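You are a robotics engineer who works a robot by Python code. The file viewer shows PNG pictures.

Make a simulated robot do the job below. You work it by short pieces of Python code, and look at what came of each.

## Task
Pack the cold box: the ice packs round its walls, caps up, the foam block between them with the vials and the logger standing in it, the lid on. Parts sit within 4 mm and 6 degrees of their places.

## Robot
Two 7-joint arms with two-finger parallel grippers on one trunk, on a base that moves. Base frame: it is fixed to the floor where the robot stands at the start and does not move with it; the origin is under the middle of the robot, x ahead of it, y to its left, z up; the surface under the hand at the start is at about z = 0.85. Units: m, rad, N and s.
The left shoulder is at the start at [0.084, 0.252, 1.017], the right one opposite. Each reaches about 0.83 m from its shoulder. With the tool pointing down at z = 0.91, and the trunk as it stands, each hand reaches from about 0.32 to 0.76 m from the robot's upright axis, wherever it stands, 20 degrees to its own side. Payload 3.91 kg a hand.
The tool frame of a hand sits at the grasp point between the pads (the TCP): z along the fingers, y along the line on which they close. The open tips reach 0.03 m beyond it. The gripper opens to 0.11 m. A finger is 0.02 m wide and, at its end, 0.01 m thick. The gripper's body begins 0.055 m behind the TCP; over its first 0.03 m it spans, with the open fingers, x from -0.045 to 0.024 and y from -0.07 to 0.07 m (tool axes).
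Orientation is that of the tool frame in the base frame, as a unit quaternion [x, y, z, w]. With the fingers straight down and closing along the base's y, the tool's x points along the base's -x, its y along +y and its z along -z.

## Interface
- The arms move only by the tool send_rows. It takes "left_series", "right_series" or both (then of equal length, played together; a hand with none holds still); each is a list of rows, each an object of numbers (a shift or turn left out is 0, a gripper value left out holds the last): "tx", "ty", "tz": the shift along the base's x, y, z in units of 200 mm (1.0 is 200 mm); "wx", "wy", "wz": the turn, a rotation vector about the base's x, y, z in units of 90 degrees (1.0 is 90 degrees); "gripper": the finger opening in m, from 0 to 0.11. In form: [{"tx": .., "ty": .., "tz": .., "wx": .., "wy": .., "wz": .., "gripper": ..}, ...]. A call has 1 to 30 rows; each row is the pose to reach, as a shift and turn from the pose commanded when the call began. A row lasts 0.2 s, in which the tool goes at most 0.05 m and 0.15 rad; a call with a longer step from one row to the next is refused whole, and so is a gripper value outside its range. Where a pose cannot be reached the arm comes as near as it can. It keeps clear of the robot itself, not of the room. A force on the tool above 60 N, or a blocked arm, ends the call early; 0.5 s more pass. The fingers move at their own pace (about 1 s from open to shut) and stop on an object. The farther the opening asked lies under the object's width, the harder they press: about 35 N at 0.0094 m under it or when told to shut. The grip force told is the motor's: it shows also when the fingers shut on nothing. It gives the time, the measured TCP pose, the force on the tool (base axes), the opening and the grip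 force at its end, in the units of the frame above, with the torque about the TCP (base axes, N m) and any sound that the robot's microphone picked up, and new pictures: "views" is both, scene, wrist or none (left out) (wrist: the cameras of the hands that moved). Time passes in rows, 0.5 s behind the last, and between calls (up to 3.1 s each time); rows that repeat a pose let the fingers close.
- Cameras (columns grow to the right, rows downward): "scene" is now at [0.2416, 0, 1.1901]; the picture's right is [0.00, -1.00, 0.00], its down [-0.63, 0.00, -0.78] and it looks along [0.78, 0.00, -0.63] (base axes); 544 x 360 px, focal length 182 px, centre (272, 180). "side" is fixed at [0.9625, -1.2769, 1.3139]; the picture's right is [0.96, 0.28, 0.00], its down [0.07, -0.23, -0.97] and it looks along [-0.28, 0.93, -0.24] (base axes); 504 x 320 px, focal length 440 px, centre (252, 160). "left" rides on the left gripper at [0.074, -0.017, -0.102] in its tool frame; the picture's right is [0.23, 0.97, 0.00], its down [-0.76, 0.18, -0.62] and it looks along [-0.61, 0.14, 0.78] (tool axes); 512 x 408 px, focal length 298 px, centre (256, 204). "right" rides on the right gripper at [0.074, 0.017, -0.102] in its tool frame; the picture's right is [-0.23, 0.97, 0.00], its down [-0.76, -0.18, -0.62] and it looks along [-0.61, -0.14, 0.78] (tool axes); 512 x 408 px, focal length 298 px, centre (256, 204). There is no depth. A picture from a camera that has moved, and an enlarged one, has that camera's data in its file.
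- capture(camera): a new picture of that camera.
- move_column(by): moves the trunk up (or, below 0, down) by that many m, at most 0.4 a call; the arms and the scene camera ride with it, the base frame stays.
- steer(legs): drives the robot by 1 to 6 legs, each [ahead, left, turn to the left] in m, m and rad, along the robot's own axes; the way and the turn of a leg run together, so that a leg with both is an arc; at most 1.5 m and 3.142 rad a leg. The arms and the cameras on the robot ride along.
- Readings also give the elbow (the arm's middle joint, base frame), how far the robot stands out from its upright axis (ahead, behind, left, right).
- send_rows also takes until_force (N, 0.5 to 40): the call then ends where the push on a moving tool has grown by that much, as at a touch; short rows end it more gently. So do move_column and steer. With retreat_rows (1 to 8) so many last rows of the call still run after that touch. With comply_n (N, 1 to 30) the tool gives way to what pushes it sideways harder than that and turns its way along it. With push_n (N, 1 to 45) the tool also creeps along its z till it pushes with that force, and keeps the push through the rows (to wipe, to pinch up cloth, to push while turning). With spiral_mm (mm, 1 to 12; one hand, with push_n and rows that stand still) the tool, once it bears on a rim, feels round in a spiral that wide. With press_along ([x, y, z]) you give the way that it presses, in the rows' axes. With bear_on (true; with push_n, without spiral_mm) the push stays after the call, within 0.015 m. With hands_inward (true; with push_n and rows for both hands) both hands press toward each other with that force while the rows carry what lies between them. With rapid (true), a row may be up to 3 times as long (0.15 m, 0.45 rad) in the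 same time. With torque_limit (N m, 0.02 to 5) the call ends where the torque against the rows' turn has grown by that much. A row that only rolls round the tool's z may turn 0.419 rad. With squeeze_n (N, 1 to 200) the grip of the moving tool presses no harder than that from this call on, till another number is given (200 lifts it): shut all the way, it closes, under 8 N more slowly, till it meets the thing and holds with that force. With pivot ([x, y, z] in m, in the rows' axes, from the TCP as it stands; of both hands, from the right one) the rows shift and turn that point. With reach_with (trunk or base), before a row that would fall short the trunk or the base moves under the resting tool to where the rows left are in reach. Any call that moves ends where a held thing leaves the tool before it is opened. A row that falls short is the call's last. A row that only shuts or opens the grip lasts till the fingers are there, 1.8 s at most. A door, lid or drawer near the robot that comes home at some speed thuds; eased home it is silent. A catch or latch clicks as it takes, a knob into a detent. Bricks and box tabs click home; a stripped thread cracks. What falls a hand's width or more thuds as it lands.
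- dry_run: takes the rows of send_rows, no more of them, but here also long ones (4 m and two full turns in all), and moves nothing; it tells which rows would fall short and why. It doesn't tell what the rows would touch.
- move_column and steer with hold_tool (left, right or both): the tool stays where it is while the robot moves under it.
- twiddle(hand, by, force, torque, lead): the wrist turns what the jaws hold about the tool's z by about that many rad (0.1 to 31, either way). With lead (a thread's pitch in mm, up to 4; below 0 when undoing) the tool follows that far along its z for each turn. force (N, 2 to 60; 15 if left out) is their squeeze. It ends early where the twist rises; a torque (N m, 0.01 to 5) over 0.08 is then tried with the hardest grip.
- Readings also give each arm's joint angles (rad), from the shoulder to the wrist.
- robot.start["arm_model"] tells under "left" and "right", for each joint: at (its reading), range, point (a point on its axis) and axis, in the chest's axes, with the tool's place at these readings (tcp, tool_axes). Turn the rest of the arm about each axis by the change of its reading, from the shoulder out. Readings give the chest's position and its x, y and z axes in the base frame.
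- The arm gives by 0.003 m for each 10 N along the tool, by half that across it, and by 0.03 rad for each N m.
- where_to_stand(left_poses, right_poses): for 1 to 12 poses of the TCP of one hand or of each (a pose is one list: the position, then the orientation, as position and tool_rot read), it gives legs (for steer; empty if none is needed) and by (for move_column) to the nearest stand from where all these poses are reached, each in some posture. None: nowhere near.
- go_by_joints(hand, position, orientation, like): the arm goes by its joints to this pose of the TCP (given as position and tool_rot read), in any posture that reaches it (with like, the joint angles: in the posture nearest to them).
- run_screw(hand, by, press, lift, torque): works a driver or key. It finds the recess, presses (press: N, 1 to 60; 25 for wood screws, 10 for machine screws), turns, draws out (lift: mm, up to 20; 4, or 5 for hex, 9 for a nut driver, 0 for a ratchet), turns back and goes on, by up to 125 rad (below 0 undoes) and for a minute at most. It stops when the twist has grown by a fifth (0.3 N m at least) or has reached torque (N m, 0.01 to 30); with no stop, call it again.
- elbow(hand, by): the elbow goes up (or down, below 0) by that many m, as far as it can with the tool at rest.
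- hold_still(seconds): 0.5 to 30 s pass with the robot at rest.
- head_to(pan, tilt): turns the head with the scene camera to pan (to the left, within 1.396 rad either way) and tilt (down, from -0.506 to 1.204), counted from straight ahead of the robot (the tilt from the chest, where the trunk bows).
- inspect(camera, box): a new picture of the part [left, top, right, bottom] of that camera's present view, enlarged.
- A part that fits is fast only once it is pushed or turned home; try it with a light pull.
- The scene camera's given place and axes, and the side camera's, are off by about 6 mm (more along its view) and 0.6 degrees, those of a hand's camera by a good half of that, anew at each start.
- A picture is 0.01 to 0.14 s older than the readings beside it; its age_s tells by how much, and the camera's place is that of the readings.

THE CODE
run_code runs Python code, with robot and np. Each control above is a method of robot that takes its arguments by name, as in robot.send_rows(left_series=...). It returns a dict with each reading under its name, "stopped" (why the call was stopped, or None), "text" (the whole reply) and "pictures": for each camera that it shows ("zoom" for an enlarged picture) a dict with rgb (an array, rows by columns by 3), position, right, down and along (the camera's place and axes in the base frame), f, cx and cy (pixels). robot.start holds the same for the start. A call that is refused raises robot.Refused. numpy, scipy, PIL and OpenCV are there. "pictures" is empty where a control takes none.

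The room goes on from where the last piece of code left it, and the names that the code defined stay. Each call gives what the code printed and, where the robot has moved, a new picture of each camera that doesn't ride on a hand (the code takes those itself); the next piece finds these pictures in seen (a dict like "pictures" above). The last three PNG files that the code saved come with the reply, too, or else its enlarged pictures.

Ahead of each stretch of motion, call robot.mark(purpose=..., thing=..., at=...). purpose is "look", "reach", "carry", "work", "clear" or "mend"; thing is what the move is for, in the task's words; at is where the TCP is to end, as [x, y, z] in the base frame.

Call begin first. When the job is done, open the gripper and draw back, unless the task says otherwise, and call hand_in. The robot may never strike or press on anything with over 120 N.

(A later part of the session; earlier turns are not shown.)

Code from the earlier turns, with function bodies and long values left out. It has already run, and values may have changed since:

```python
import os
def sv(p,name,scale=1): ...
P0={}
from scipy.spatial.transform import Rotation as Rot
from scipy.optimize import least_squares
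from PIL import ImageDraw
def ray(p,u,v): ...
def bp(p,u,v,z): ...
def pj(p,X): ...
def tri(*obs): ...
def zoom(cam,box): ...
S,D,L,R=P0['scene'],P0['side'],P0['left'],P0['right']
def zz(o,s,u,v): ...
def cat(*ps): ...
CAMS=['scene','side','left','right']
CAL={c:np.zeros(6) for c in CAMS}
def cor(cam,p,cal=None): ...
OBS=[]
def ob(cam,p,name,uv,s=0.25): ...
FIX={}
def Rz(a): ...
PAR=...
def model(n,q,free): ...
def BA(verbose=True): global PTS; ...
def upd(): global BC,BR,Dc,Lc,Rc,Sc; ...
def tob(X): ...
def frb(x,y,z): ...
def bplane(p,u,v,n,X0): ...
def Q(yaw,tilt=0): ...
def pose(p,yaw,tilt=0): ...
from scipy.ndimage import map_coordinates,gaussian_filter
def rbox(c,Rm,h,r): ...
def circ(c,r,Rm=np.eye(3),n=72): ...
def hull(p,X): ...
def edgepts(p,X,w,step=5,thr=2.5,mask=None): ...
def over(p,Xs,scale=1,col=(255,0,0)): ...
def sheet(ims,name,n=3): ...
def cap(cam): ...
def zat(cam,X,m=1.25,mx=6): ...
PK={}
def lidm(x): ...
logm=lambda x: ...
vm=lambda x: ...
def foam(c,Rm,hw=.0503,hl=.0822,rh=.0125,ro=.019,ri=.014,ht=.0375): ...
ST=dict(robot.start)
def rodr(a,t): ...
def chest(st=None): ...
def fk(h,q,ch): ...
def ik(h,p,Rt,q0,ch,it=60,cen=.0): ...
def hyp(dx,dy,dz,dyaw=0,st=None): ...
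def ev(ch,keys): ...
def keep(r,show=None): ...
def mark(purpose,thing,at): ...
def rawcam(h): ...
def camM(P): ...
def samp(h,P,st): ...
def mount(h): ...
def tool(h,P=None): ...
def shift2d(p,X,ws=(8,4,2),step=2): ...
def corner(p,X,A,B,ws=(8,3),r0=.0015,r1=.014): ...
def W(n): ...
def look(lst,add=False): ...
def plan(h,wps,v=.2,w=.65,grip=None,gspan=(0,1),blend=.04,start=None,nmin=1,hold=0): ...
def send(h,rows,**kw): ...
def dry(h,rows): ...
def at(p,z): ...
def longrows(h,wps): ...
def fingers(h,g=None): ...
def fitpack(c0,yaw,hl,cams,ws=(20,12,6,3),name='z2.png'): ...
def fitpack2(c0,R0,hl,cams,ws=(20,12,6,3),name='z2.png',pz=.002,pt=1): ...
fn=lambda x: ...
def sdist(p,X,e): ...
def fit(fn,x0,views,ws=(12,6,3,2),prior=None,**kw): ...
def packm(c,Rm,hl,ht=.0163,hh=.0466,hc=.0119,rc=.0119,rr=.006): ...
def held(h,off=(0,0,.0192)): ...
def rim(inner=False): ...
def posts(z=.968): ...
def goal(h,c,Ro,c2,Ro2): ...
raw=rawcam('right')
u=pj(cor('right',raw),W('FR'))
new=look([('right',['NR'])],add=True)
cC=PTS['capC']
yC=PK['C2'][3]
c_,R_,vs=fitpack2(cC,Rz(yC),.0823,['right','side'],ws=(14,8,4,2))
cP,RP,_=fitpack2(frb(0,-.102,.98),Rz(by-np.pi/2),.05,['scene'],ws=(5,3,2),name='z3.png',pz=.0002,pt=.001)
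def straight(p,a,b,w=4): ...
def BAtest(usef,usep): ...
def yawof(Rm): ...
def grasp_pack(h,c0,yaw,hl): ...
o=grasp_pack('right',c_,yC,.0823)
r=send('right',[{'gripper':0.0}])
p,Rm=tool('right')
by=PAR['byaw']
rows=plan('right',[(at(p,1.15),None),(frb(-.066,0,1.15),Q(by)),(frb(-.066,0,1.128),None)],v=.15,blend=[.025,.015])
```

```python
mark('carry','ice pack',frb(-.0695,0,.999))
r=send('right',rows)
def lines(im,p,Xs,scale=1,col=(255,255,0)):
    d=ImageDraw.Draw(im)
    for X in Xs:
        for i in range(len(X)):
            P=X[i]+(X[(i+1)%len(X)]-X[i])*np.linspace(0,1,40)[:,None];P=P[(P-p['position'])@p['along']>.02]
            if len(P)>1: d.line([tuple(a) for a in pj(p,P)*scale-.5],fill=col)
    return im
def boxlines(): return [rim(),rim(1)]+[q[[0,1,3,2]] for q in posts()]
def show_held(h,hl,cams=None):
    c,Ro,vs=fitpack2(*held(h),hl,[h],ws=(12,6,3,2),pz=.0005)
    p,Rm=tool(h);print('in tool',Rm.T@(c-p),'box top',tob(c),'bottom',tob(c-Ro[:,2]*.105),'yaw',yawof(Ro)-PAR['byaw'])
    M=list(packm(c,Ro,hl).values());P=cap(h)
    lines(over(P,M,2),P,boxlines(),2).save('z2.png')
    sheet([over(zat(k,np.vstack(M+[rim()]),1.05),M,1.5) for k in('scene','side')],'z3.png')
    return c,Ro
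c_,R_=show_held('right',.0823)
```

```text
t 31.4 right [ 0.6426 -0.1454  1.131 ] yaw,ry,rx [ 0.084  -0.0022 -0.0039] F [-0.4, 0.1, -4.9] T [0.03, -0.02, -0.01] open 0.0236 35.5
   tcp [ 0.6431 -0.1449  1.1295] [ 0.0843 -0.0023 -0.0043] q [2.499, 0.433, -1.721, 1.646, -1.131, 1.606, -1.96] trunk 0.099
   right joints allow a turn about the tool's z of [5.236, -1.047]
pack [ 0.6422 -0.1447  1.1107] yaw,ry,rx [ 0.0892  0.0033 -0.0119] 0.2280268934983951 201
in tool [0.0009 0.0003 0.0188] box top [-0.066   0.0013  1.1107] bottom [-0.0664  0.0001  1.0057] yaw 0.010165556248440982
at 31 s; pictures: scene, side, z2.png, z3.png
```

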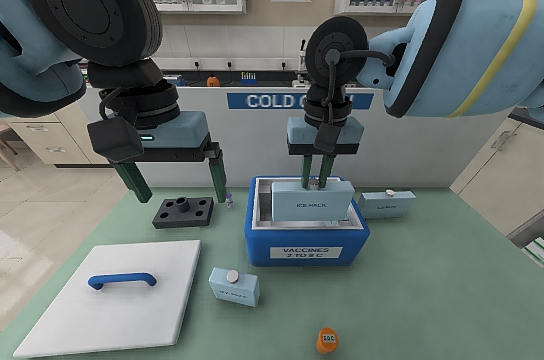

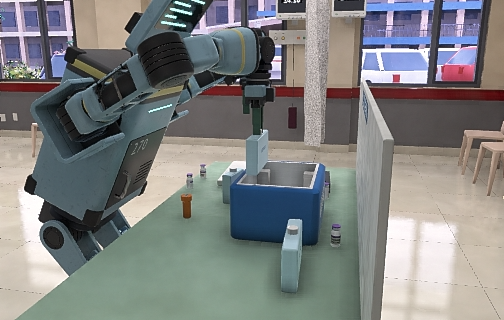

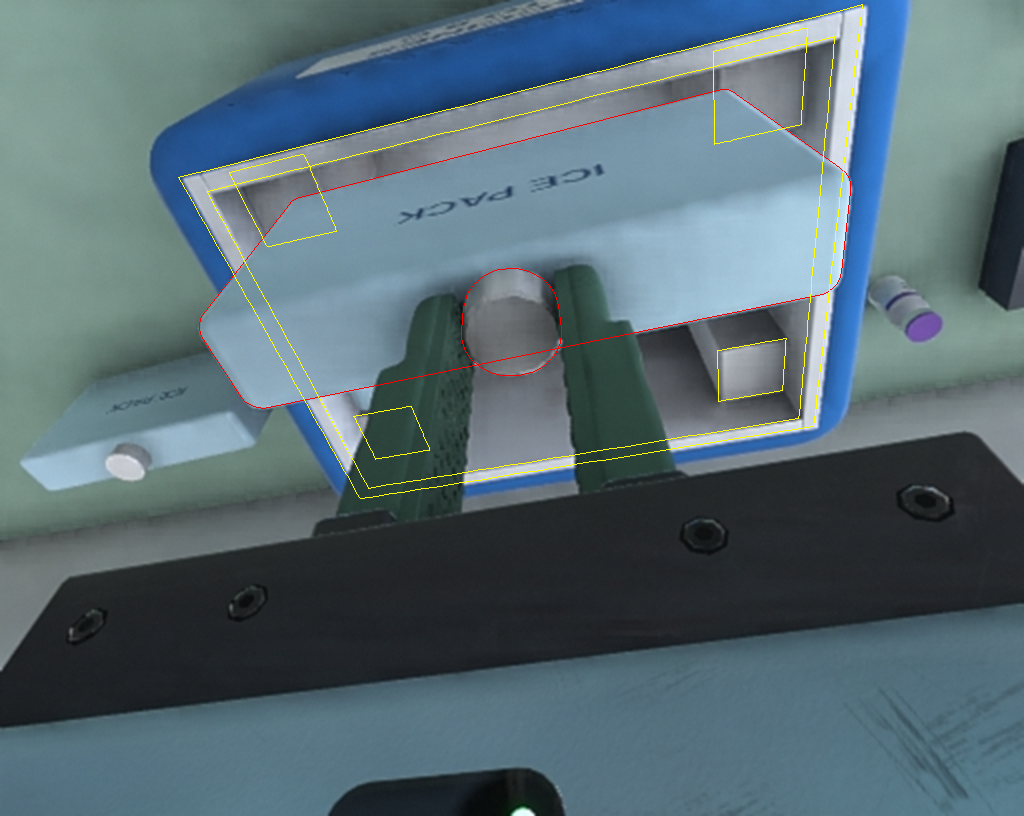

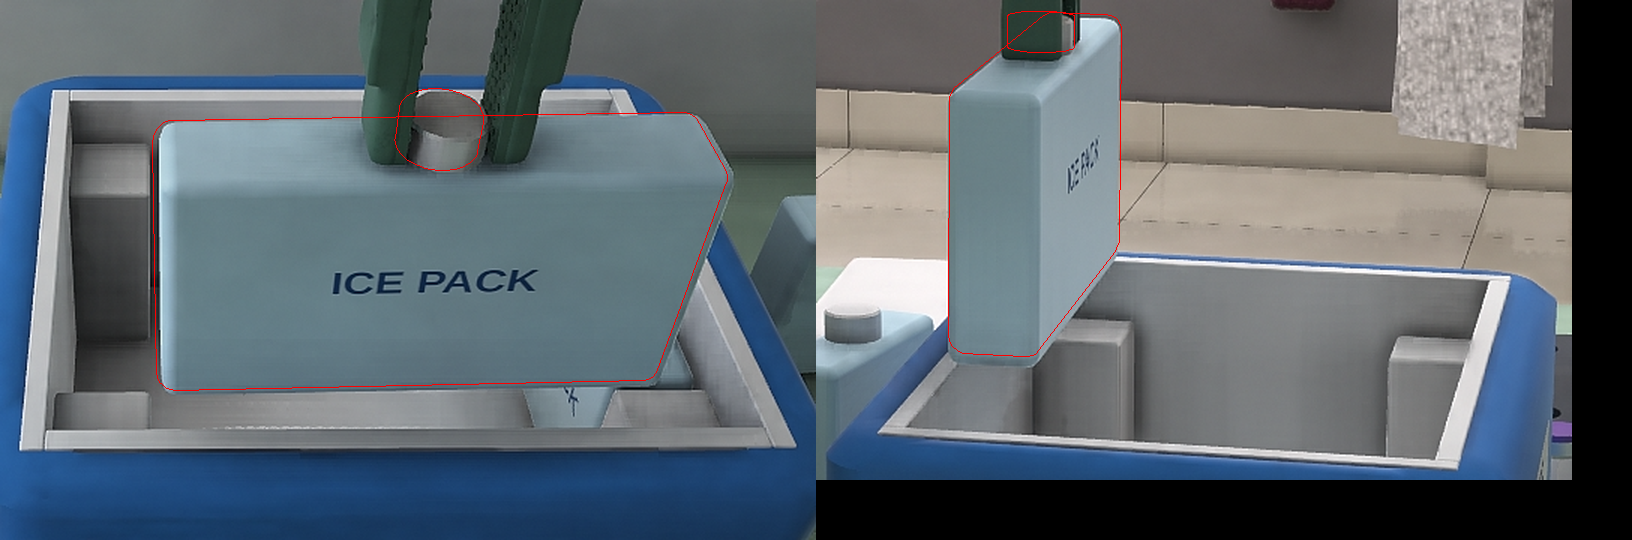

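```python
def anchor(cam,ns,rot=.0015):
    o=look([(cam,ns)]);P=cor(cam,o[0][1]);X=np.array([W(k[2]) for k in o]);U=np.array([k[3] for k in o])
    so=least_squares(lambda d:np.r_[(pj(shifted(P,d),X)-U).ravel()/.2,d[:3]/.001,d[3:]/rot],np.zeros(6),x_scale=.001,loss='soft_l1',f_scale=2)
    print('\n',cam,'shift',so.x,'res',(so.fun[:-6]*.2).round(2));return so.x
def shifted(P,d):
    q=dict(P);q['position']=P['position']+d[:3];Rm=Rot.from_rotvec(d[3:]).as_matrix()
    for k in('right','down','along'): q[k]=Rm@P[k]
    return q
corner.__defaults__=((20,8,3),.002,.013)
dR=anchor('right',['NL','NR','FL','v3','capD']);os.replace('z1.png','z2.png')
corner.__defaults__=((8,3),.0015,.014)
dS=anchor('scene',['NL','NR','FL','FR','lTL','lTR','lBL','lBR'])
VV={k:shifted(zat(k,np.vstack(list(packm(c_,R_,.0823).values())),1.1),d) for k,d in(('right',dR),('scene',dS),('side',np.zeros(6)))}
fn=lambda x:packm(x[:3],Rot.from_rotvec(x[3:6]).as_matrix()@R_,*x[6:])
x0=[*c_,0,0,0,.0823,.0163,.0475]
for ks in (['right','scene','side'],['scene','side']):
    x,e,m=fit(fn,x0,[(VV[k],['b','c']) for k in ks],ws=(8,4,2));Ro=Rot.from_rotvec(x[3:6]).as_matrix()@R_
    print(ks,x[6:],e,'top',tob(x[:3]),'bottom',tob(x[:3]-Ro[:,2]*.106),'yaw',yawof(Ro)-PAR['byaw'])
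    if len(ks)==3: sheet([over(VV[k],fn(x).values()) for k in ks],'z3.png');cJ,RJ=x[:3],Ro
```

```text
right NL [ 2.41 -0.11]; right NR [1.46 0.17]; right FL [1.66 0.52]; right v3 [ 1.33 -0.14]; right capD [0.7  1.06]; 
 right shift [ 0.0001 -0.0016 -0.0005  0.0013  0.0011 -0.0007] res [ 0.02 -0.03 -0.11  0.22  0.03 -0.22  0.    0.28  0.03 -0.33]
scene NL [-0.07 -0.15]; scene NR [ 0.12 -0.04]; scene FL [-0.06 -0.21]; scene FR [ 0.04 -0.17]; scene lTL [-0.19 -0.02]; scene lTR [0.01 0.08]; scene lBL [-0.17  0.04]; scene lBR [0.04 0.02]; 
 scene shift [ 0.0004 -0.0002 -0.0007 -0.0003  0.0002  0.0003] res [-0.06  0.07 -0.05  0.02 -0.01  0.08  0.01  0.07  0.09 -0.02  0.01 -0.09  0.07 -0.06 -0.03 -0.01]
['right', 'scene', 'side'] [0.0824 0.0163 0.0477] 0.2718669535574776 top [-0.0663 -0.0005  1.1101] bottom [-0.0662 -0.0015  1.0041] yaw 0.010666257085730255
['scene', 'side'] [0.0824 0.0163 0.0476] 0.26592783450652746 top [-0.0663 -0.0007  1.1101] bottom [-0.0663 -0.0016  1.0041] yaw 0.012625025545221713
at 31 s; pictures: z2.png, z1.png, z3.png
```

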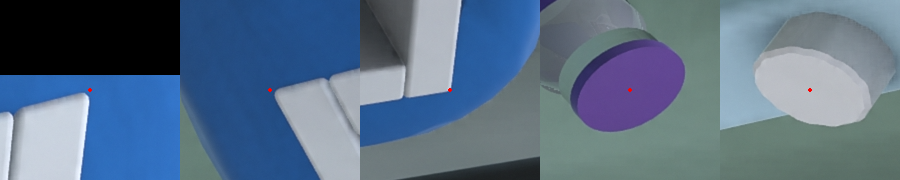

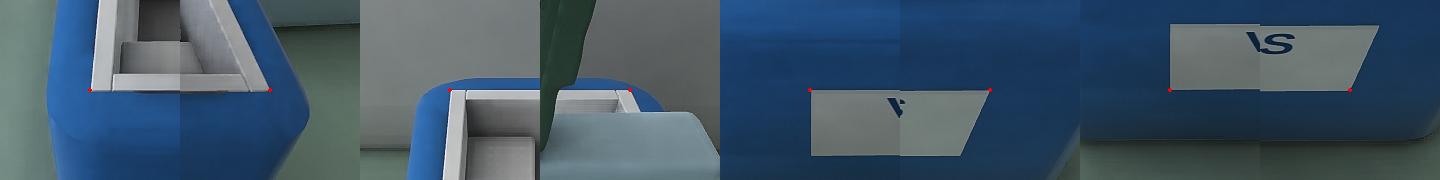

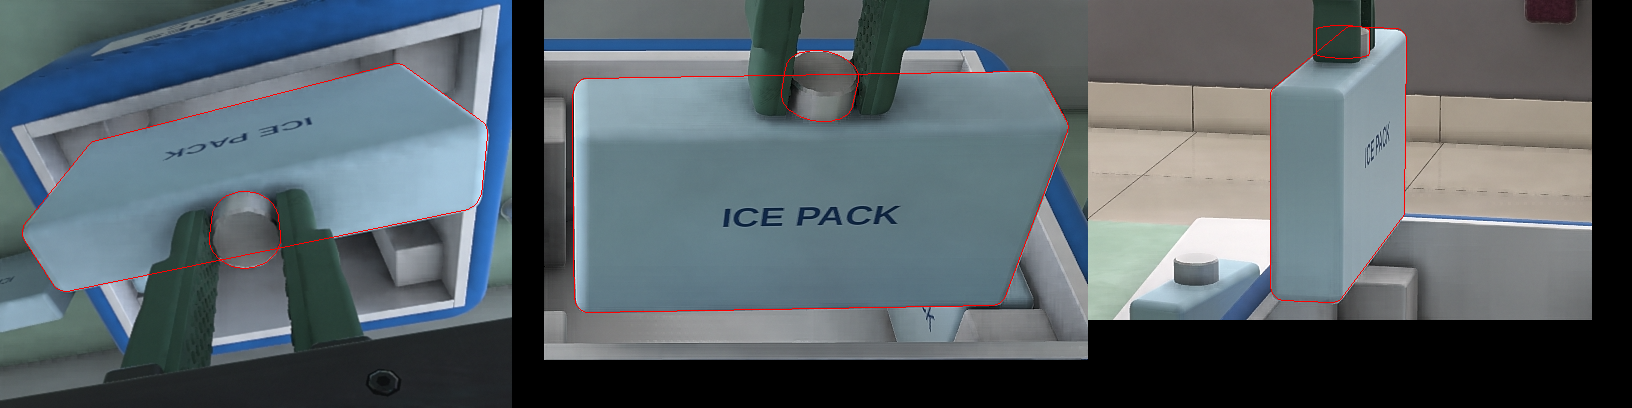

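```python
packm.__defaults__=(.0163,.0477,.0119,.0119,.006)
by=PAR['byaw'];Rt=Rz(by)
w=[goal('right',cJ,RJ,frb(x_,0,z),Rt) for x_,z in((-.067,1.088),(-.0692,1.0),(-.0692,.975))]
mark('carry','ice pack',w[-1][0])
r=send('right',plan('right',w,v=.06,blend=.01),until_force=6)
def joint(h,hl,c0,R0,nsS,nsH=None,name='z3.png'):
    dS=anchor('scene',nsS);M=np.vstack(list(packm(c0,R0,hl).values()))
    vS=shifted(zat('scene',M,1.15),dS)
    x,e,m=fit(lambda x:packm(x,R0,hl),c0,[(vS,['b','c'])],ws=(6,3,2),prior=[.001,.001,.00005])
    print('scene-anchored top',tob(x),'bottom',tob(x-R0[:,2]*.107),'yaw',yawof(R0)-PAR['byaw'],e)
    lines(over(vS,packm(x,R0,hl).values(),2),vS,boxlines(),2).save(name);return x
c_,R_=show_held('right',.0823)
x=joint('right',.0823,c_,R_,['NL','NR','FL','FR','lTL','lTR','lBL','lBR'])
```

```text
STOPPED: stopped in row 13 (right hand): the force on the tool changed by as much as was asked; the commanded pose now lies on the row's line, as far along as the tool got
t 37.5 right [ 0.6394 -0.1457  1.0006] yaw,ry,rx [ 0.076  -0.0018  0.0041] F [0.3, -0.1, -2.5] T [0.04, -0.04, -0.01] open 0.0236 35.2
   tcp [ 0.6407 -0.1463  1.0008] [ 0.0743 -0.0005  0.0061] q [2.309, 0.463, -1.833, 1.789, -1.335, 1.389, -1.868] trunk 0.099
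   right joints allow a turn about the tool's z of [5.236, -1.047]
   stopped in row 13 (right hand) the force on the tool changed by as much as was asked; the commanded pose now lies on the row's line, as far along as the tool got
pack [ 0.641  -0.1448  0.9821] yaw,ry,rx [ 0.0697  0.0486 -0.0201] 0.2939886262773683 127
in tool [-0.0003  0.0013  0.0187] box top [-0.0673  0.0013  0.9821] bottom [-0.0725 -0.0004  0.8772] yaw -0.009392543336353726
scene NL [-0.09 -0.15]; scene NR [ 0.14 -0.  ]; scene FL [-0.09 -0.21]; scene FR [ 0.03 -0.19]; scene lTL [-0.15  0.06]; scene lTR [0.04 0.02]; scene lBL [-0.17  0.02]; scene lBR [ 0.05 -0.  ]; 
 scene shift [ 0.0005 -0.0001 -0.0007 -0.0002  0.0002  0.0002] res [-0.04  0.08 -0.05 -0.03  0.01  0.08  0.02  0.08  0.05 -0.09 -0.   -0.03  0.07 -0.03 -0.03  0.01]
scene-anchored top [-0.072   0.0021  0.9864] bottom [-0.0774  0.0004  0.8795] yaw -0.009392543336353726 0.46713322449630823
at 37 s; pictures: scene, side, z2.png, z1.png, z3.png
```

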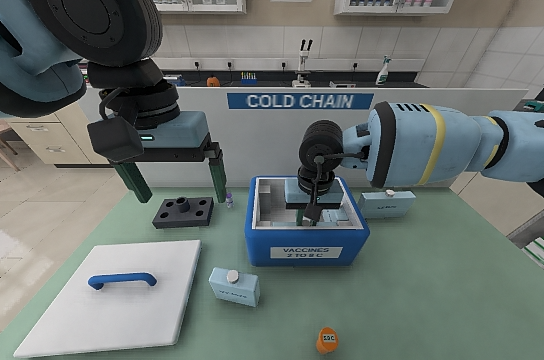

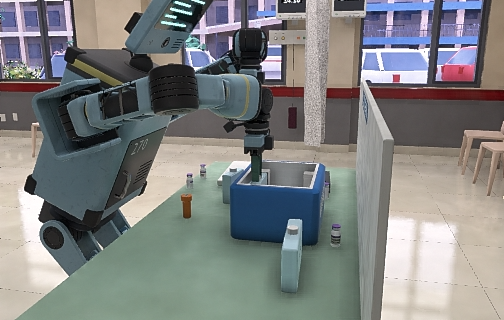

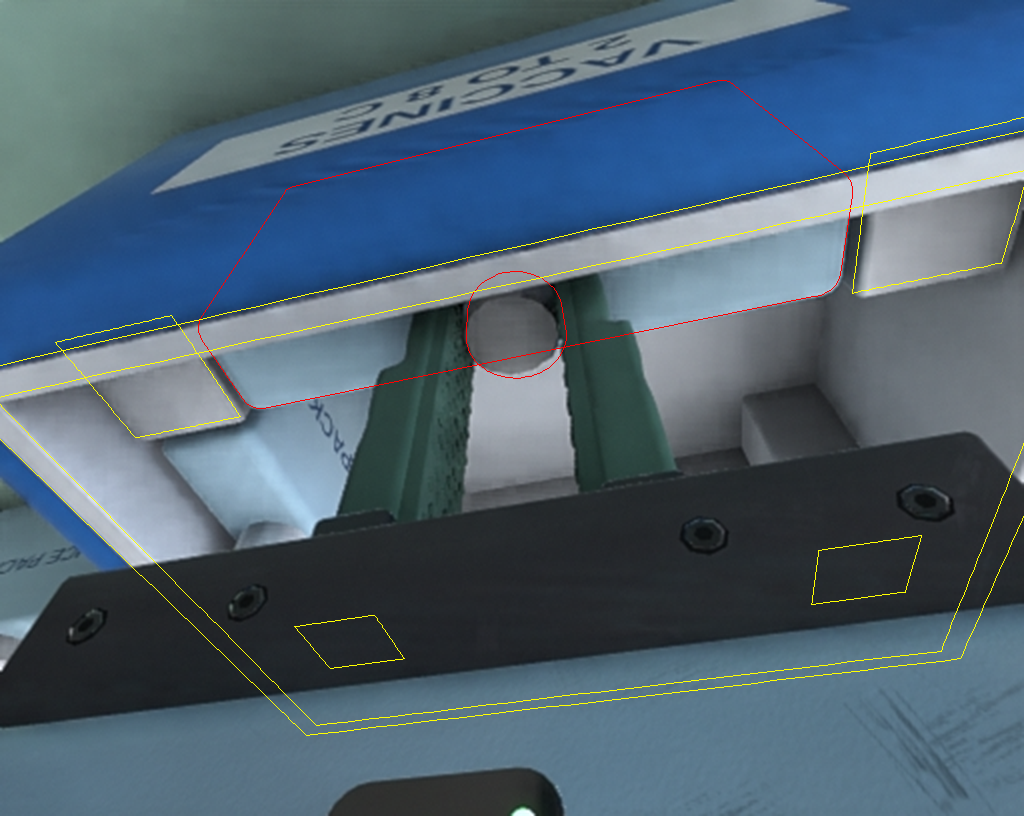

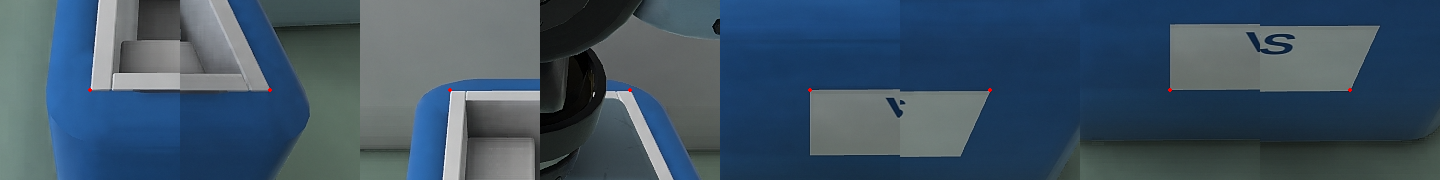

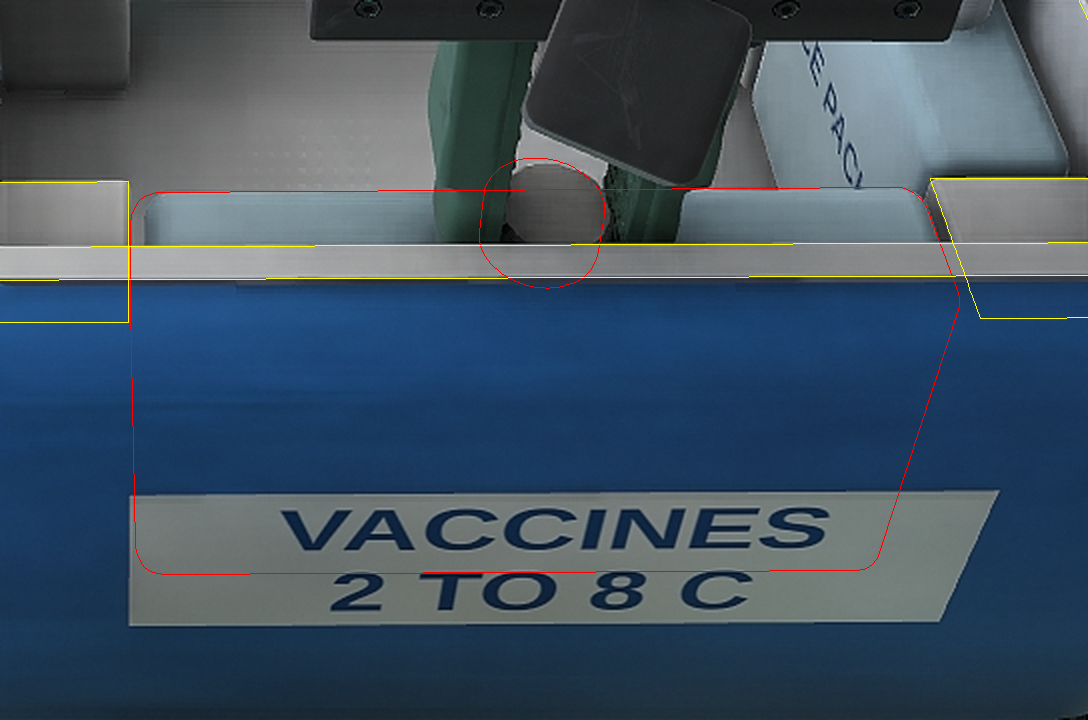

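```python
cD=PTS['capD'];yD=PK['D2'][3]
p,Rm=tool('right')
dry('right',longrows('right',[(at(p,1.06),Q(by)),(at(cD,1.06),Q(yD)),(at(cD,.975),Q(yD)),(at(cD,1.145),Q(yD)),(frb(.066,0,1.145),Q(by)),(frb(.0695,0,1.0),Q(by))]))
mark('clear','ice pack',at(p,1.06))
r=send('right',[{'gripper':.042}])
mark('reach','ice pack',at(cD,.975))
r=send('right',plan('right',[(at(p,1.06),None),(at(cD,1.06),Q(yD)),(at(cD,1.0),None)],blend=[.02,.04]))
c_,R_,vs=fitpack2(cD,Rz(yD),.0823,['right','side'],ws=(14,8,4,2))
z=zat('scene',rim());lines(over(z,[],2),z,boxlines(),2).save('z3.png')
```

```text
6 every row is in reach
t 38.0 right [ 0.6394 -0.1456  1.0007] yaw,ry,rx [ 0.076  -0.0018  0.0041] F [-0.1, 0.3, 1.2] T [0.01, -0.01, 0.0] open 0.0424 0.0
   tcp [ 0.6408 -0.1461  1.0009] [ 0.0743 -0.0009  0.0064] q [2.309, 0.464, -1.833, 1.789, -1.335, 1.389, -1.868] trunk 0.099
   left_mean force [0.19, -0.12, -0.47]
   right_mean force [-0.19, -0.36, -0.8]
   right joints allow a turn about the tool's z of [5.236, -1.047]
t 41.1 right [ 0.7996 -0.4231  1.0016] yaw,ry,rx [0.1321 0.0061 0.0016] F [-0.1, -0.2, 1.0] T [-0.01, -0.01, 0.03] open 0.0424 0.0
   tcp [ 0.798  -0.4235  1.0005] [0.1289 0.0059 0.0027] q [2.224, 0.761, -1.84, 1.143, -1.377, 1.529, -2.834] trunk 0.099
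   right joints allow a turn about the tool's z of [5.934, -0.175]
pack [ 0.7987 -0.4235  0.9547] yaw,ry,rx [0.1318 0.0007 0.0066] 0.280611812028269 304
at 41 s; pictures: scene, side, z2.png, z3.png
```

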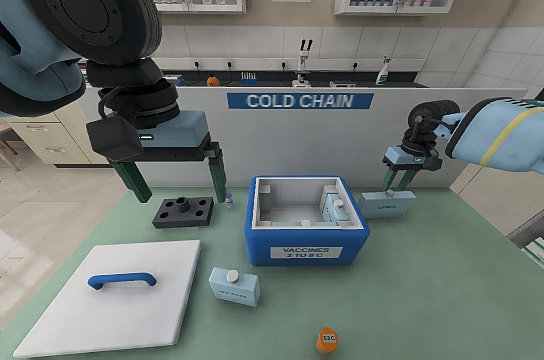

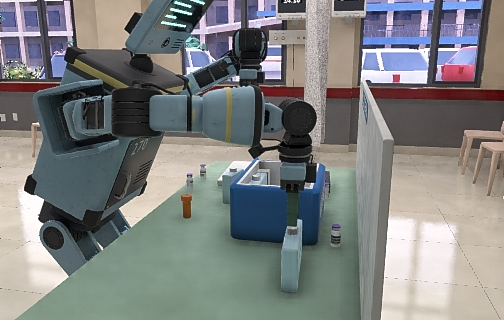

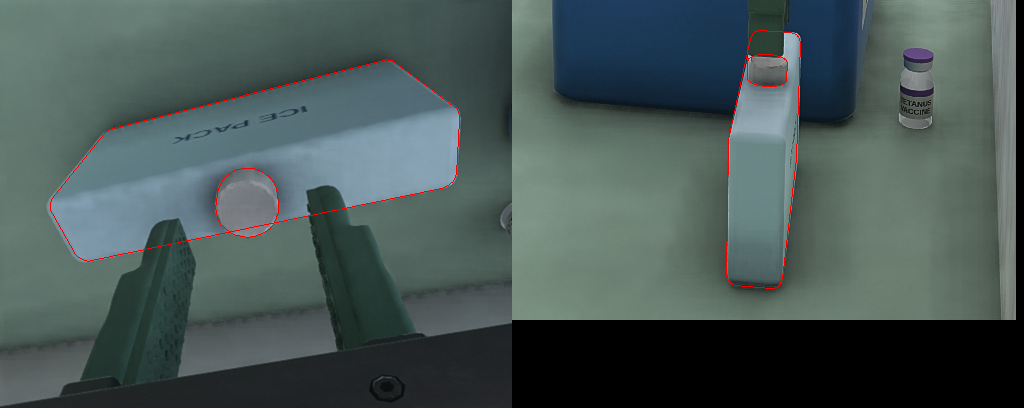

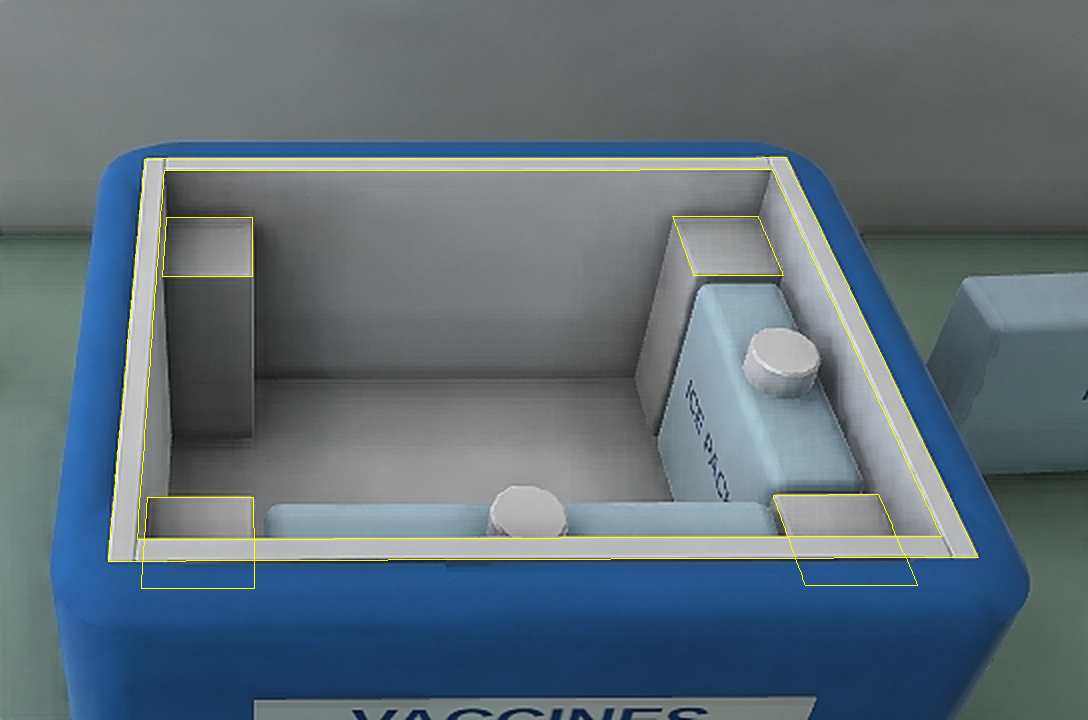

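```python
o=grasp_pack('right',c_,yD,.0823)
assert abs(o[0])<.002 and abs(o[1])<.003 and o[2]<.0215
r=send('right',[{'gripper':0.0}])
assert .02<r['right_opening']<.026
p,Rm=tool('right')
mark('carry','ice pack',frb(.0695,0,1.0))
r=send('right',plan('right',[(at(p,1.148),None),(frb(.066,0,1.148),Q(by)),(frb(.066,0,1.128),None)],v=.15,blend=[.025,.015]))
SC8=['NL','NR','FL','FR','lTL','lTR','lBL','lBR']
def hover_fit(h,hl,nsH,nsS):
    c,Ro=show_held(h,hl)
    corner.__defaults__=((20,8,3),.002,.013)
    dR=anchor(h,nsH) if nsH else np.zeros(6)
    corner.__defaults__=((8,3),.0015,.014)
    dS=anchor('scene',nsS)
    VV={k:shifted(zat(k,np.vstack(list(packm(c,Ro,hl).values())),1.1),d) for k,d in((h,dR),('scene',dS),('side',np.zeros(6)))}
    fn=lambda x:packm(x[:3],Rot.from_rotvec(x[3:6]).as_matrix()@Ro,hl);out=[]
    for ks in ([h,'scene','side'],['scene','side']):
        x,e,m=fit(fn,[*(c+dR[:3]),0,0,0],[(VV[k],['b','c']) for k in ks],ws=(8,4,2));R2=Rot.from_rotvec(x[3:6]).as_matrix()@Ro
        print(ks,e,'top',tob(x[:3]),'bottom',tob(x[:3]-R2[:,2]*.107),'yaw',yawof(R2)-PAR['byaw']);out.append((x[:3],R2))
        if len(ks)==3: sheet([over(VV[k],fn(x).values()) for k in ks],'z3.png')
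    return out
out=hover_fit('right',.0823,[],['NL','NR','FL','lTL','lTR','lBL','lBR'])
```

```text
pack [ 0.7976 -0.4237  0.9564] yaw,ry,rx [ 0.1285 -0.0061 -0.0016] 0.23603563938894467 225
t 42.2 right [ 0.7966 -0.4231  0.9758] yaw,ry,rx [ 0.1301 -0.0044 -0.0057] F [-0.2, 0.2, 1.3] T [0.0, 0.02, -0.01] open 0.0424 0.1
   tcp [ 0.7973 -0.4232  0.9754] [ 0.1276 -0.0062 -0.0052] q [2.185, 0.775, -1.847, 1.173, -1.403, 1.478, -2.817] trunk 0.099
   right joints allow a turn about the tool's z of [5.934, -0.175]
pack [ 0.7983 -0.423   0.9558] yaw,ry,rx [ 0.128  -0.0081 -0.0011] 0.24883319749230282 197
in tool [-0.0009  0.0002  0.0196]
t 42.8 right [ 0.7964 -0.423   0.9759] yaw,ry,rx [ 0.1301 -0.0044 -0.0057] F [0.3, 0.7, 1.3] T [0.02, -0.02, 0.01] open 0.0233 34.9
   tcp [ 0.7971 -0.4232  0.9755] [ 0.1277 -0.0066 -0.0052] q [2.185, 0.775, -1.847, 1.173, -1.403, 1.478, -2.817] trunk 0.099
   left_mean force [-0.44, 0.09, 0.11]
   right_mean force [-0.02, -0.28, 0.04]
   right joints allow a turn about the tool's z of [5.934, -0.175]
t 46.8 right [ 0.7746 -0.1345  1.1273] yaw,ry,rx [ 0.082  0.    -0.   ] F [0.1, -0.3, -4.5] T [-0.01, 0.04, 0.02] open 0.0231 34.6
   tcp [ 0.7753 -0.1368  1.127 ] [0.0789 0.0019 0.0042] q [2.368, 0.173, -1.728, 0.932, -1.23, 1.709, -2.388] trunk 0.099
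   right joints allow a turn about the tool's z of [5.585, -0.524]
pack [ 0.7764 -0.1366  1.1074] yaw,ry,rx [0.0802 0.0008 0.011 ] 0.2458042268550571 203
in tool [-0.0011  0.0001  0.0196] box top [ 0.0684 -0.0012  1.1074] bottom [ 0.0685 -0.      1.0024] yaw 0.0011706744848925948
scene NL [-0.07 -0.12]; scene NR [ 0.07 -0.19]; scene FL [-0.06 -0.31]; scene lTL [-0.15  0.02]; scene lTR [ 0.05 -0.  ]; scene lBL [-0.19  0.  ]; scene lBR [ 0.06 -0.02]; 
 scene shift [ 0.0004 -0.0001 -0.0007 -0.0002  0.0002  0.0001] res [-0.05  0.02 -0.    0.1  -0.03  0.16  0.06 -0.09 -0.02 -0.06  0.1  -0.05 -0.04 -0.02]
['right', 'scene', 'side'] 0.3387735281441451 top [ 0.0688 -0.0011  1.1072] bottom [ 0.0676 -0.0004  1.0002] yaw -0.0012034886382575882
['scene', 'side'] 0.2633223105632396 top [ 0.068  -0.0015  1.1075] bottom [ 0.0673 -0.0005  1.0005] yaw 0.004051637898946345
at 47 s; pictures: scene, side, z2.png, z1.png, z3.png
```

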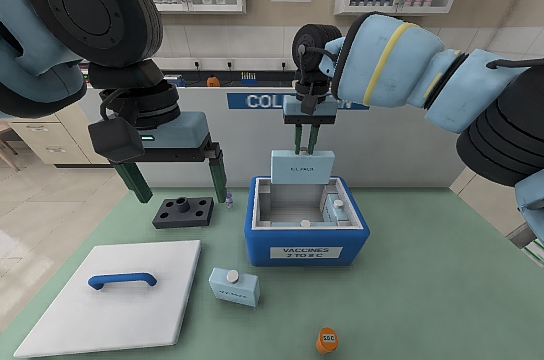

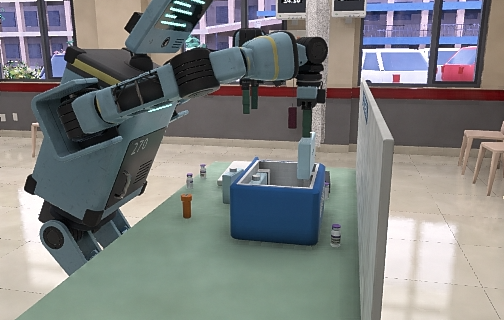

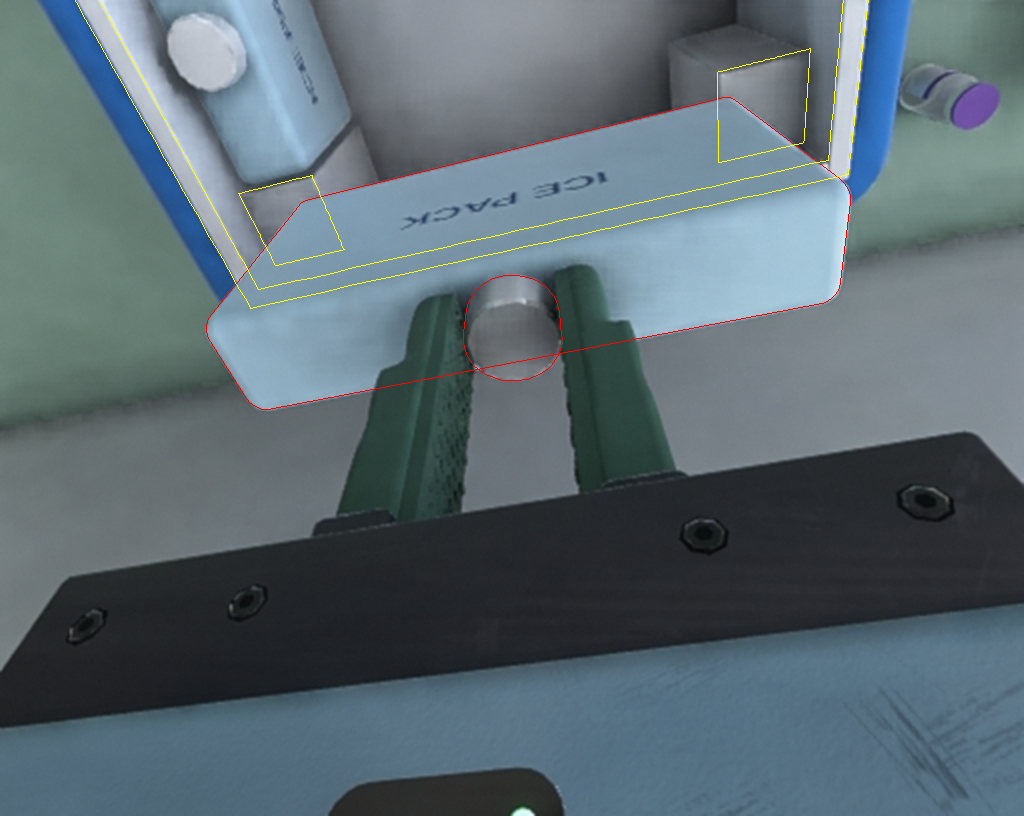

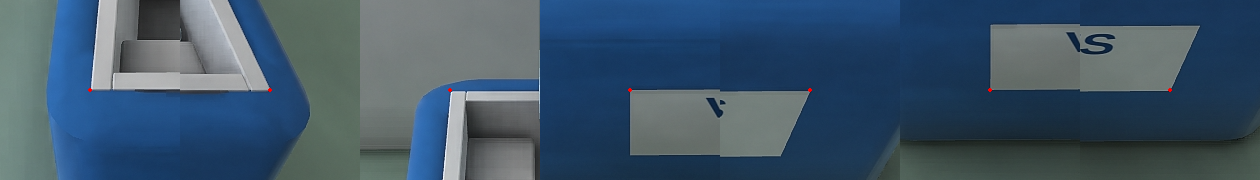

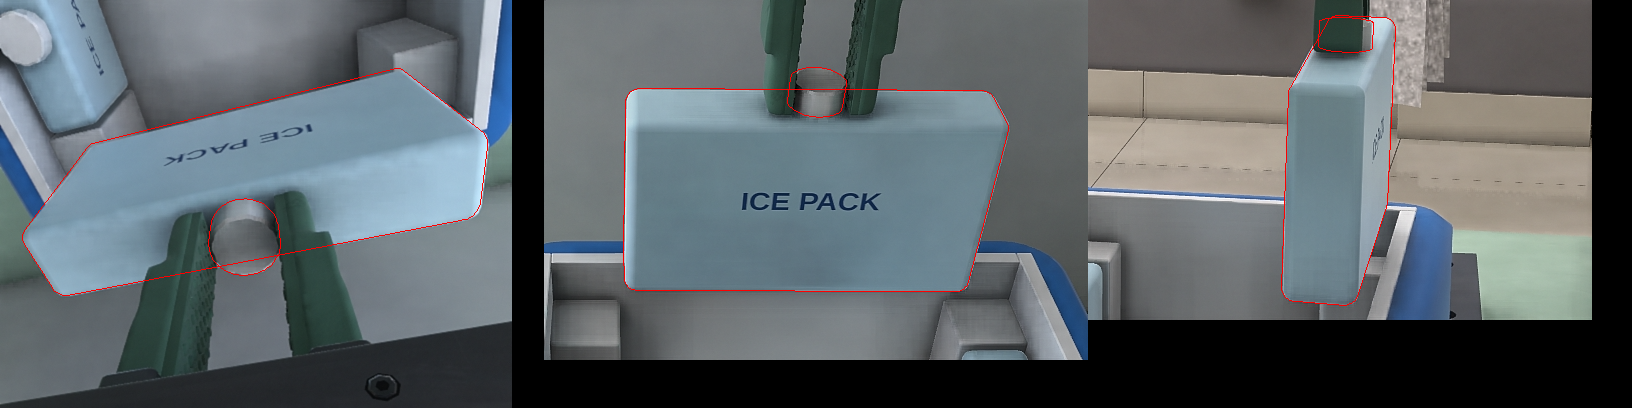

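```python
cJ=(out[0][0]+out[1][0])/2;RJ=Rot.from_matrix([out[0][1],out[1][1]]).mean().as_matrix()
w=[goal('right',cJ,RJ,frb(x_,0,z),Rz(by)) for x_,z in((.067,1.088),(.0692,1.0),(.0692,.975))]
mark('carry','ice pack',w[-1][0])
r=send('right',plan('right',w,v=.06,blend=.01),until_force=6)
out=hover_fit('right',.0823,[],['NL','NR','FL','lTL','lTR','lBL','lBR'])
```

```text
STOPPED: stopped in row 13 (right hand): the force on the tool changed by as much as was asked; the commanded pose now lies on the row's line, as far along as the tool got
t 52.9 right [ 0.7744 -0.1334  1.0006] yaw,ry,rx [ 0.082  -0.0043 -0.0078] F [0.7, -0.7, -2.9] T [-0.01, 0.02, -0.01] open 0.0231 35.0
   tcp [ 0.7754 -0.1344  1.0012] [ 0.0821 -0.0057 -0.0064] q [2.203, 0.229, -1.817, 1.103, -1.319, 1.482, -2.304] trunk 0.098
   right joints allow a turn about the tool's z of [5.585, -0.698]
   stopped in row 13 (right hand) the force on the tool changed by as much as was asked; the commanded pose now lies on the row's line, as far along as the tool got
pack [ 0.7766 -0.1344  0.9818] yaw,ry,rx [ 0.0828 -0.0075 -0.0005] 0.24683372669169046 204
in tool [-0.001   0.0001  0.0194] box top [0.0688 0.001  0.9818] bottom [0.0695 0.0009 0.8768] yaw 0.003763829748309397
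scene NL [-0.13 -0.17]; scene NR [ 0.01 -0.17]; scene FL [-0.11 -0.19]; scene lTL [-0.17  0.  ]; scene lTR [-0.   0.1]; scene lBL [-0.15 -0.02]; scene lBR [-0.02  0.1 ]; 
 scene shift [ 0.0003 -0.0002 -0.0006 -0.0003 -0.      0.0002] res [-0.02  0.09 -0.    0.13  0.02  0.08  0.04 -0.04 -0.02 -0.12  0.02 -0.   -0.01 -0.1 ]
['right', 'scene', 'side'] 0.4297783513247566 top [0.069  0.001  0.9808] bottom [0.0695 0.0016 0.8738] yaw -0.0002381760594130783
['scene', 'side'] 0.25836489241652316 top [0.068  0.0005 0.9811] bottom [0.0687 0.0001 0.8741] yaw -0.0013033623891670482
at 53 s; pictures: scene, side, z2.png, z1.png, z3.png
```

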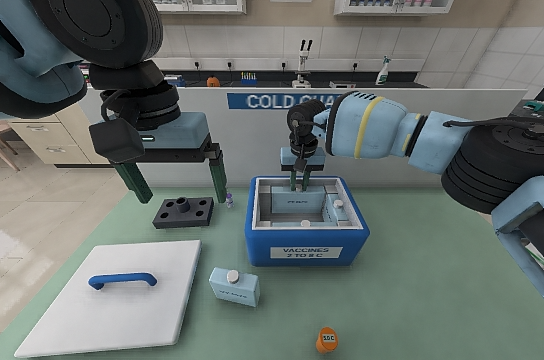

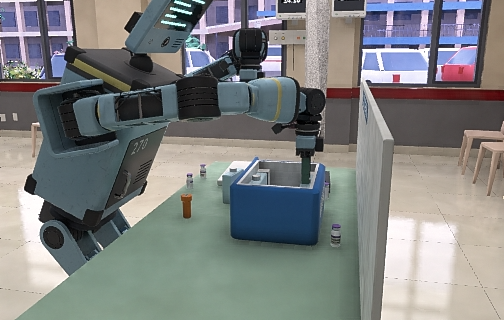

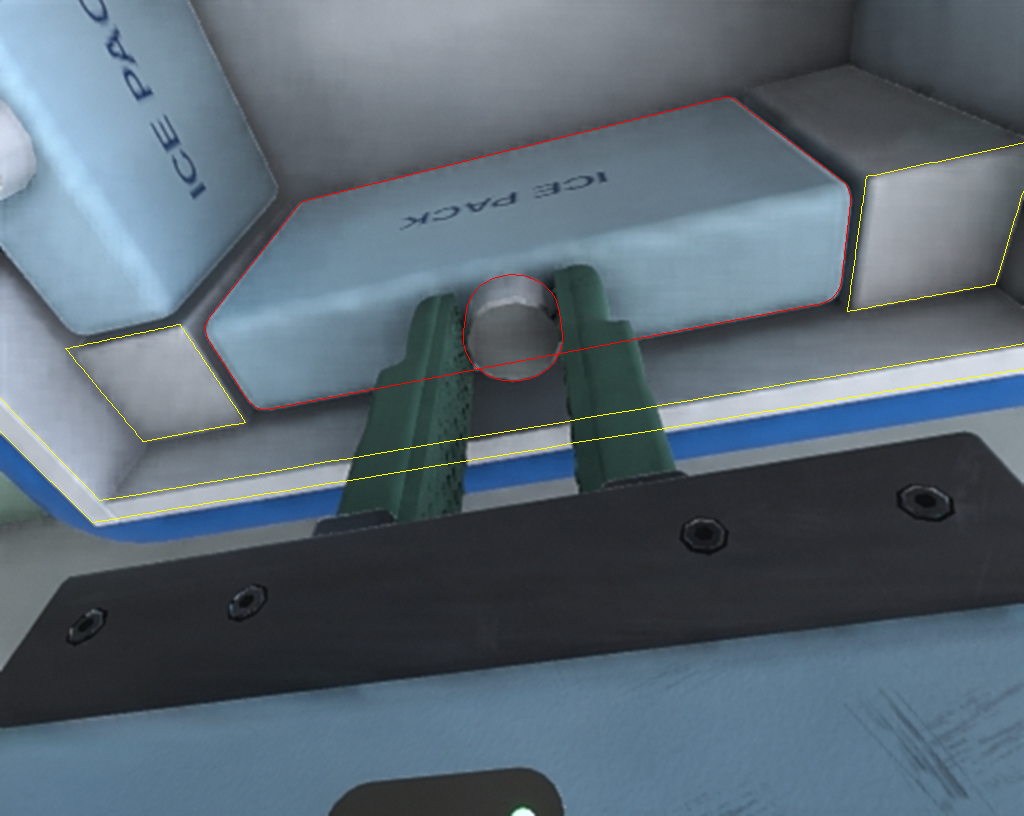

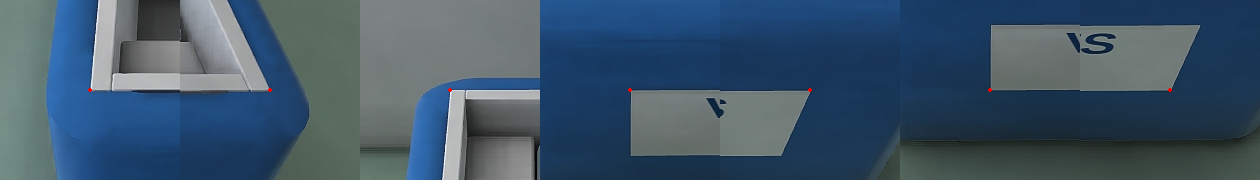

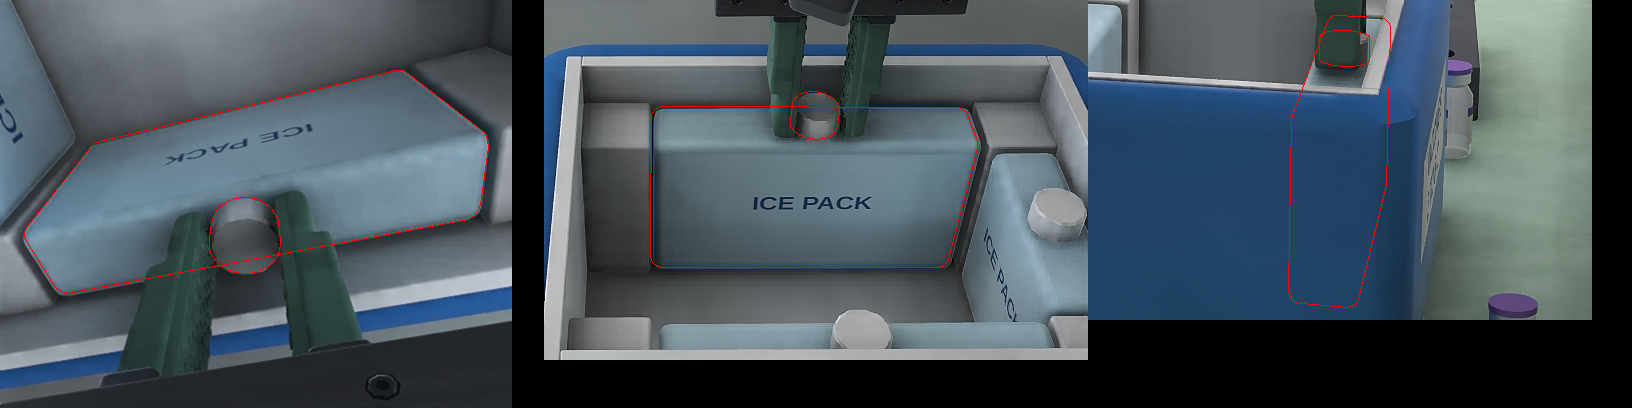

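```python
p,Rm=tool('right');wait=np.array([.66,-.37,1.07])
mark('clear','ice pack',wait)
r=send('right',[{'gripper':.042}])
r=send('right',plan('right',[(at(p,1.065),None),(wait,None)],blend=.025))
new=look([('scene',['capA'])])
cA=PTS['capA'];yA=PK['A2'][3]
mark('reach','ice pack',at(cA,.975))
r=send('left',plan('left',[(at(cA,1.05),Q(yA)),(at(cA,1.0),None)],grip=.042))
c_,R_,vs=fitpack2(cA,Rz(yA),.05,['left','scene'],ws=(14,8,4,2))
sv(cap('left'),'z1.png')
```

```text
t 53.5 right [ 0.7745 -0.1334  1.0008] yaw,ry,rx [ 0.082  -0.0062 -0.0057] F [0.7, 0.2, 0.2] T [-0.03, -0.01, -0.01] open 0.0422 0.1
   tcp [ 0.7756 -0.1344  1.0014] [ 0.082  -0.0061 -0.0061] q [2.203, 0.229, -1.817, 1.101, -1.319, 1.482, -2.304] trunk 0.098
   left_mean force [-0.36, 0.16, -0.27]
   right_mean force [0.4, 0.36, -0.65]
   right joints allow a turn about the tool's z of [5.585, -0.698]
t 55.9 right [ 0.6599 -0.3695  1.0683] yaw,ry,rx [ 0.084  -0.0082 -0.0037] F [0.0, 0.6, -0.4] T [0.02, 0.0, 0.0] open 0.0422 0.1
   tcp [ 0.6601 -0.3696  1.0677] [ 0.0802 -0.0091 -0.0041] q [2.436, 1.007, -1.813, 1.84, -1.328, 1.628, -2.332] trunk 0.098
   right joints allow a turn about the tool's z of [5.411, -0.698]
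scene capA [-0.13 -0.12]; t 57.6 left [0.5184 0.0072 0.9987] yaw,ry,rx [-0.1321  0.0001 -0.002 ] F [0.4, 0.0, 0.4] T [0.02, -0.03, -0.01] open 0.0423 0.0
   tcp [0.5179 0.0053 0.9979] [-0.1283 -0.0006 -0.0011] q [2.225, 0.476, -1.681, 2.145, 1.728, -1.457, 1.436] trunk 0.098
   left joints allow a turn about the tool's z of [4.363, -1.571]
pack [0.5175 0.0053 0.955 ] yaw,ry,rx [-0.1237 -0.0053  0.0028] 0.35315981943043084 398
at 58 s; pictures: scene, side, z2.png, z1.png
```

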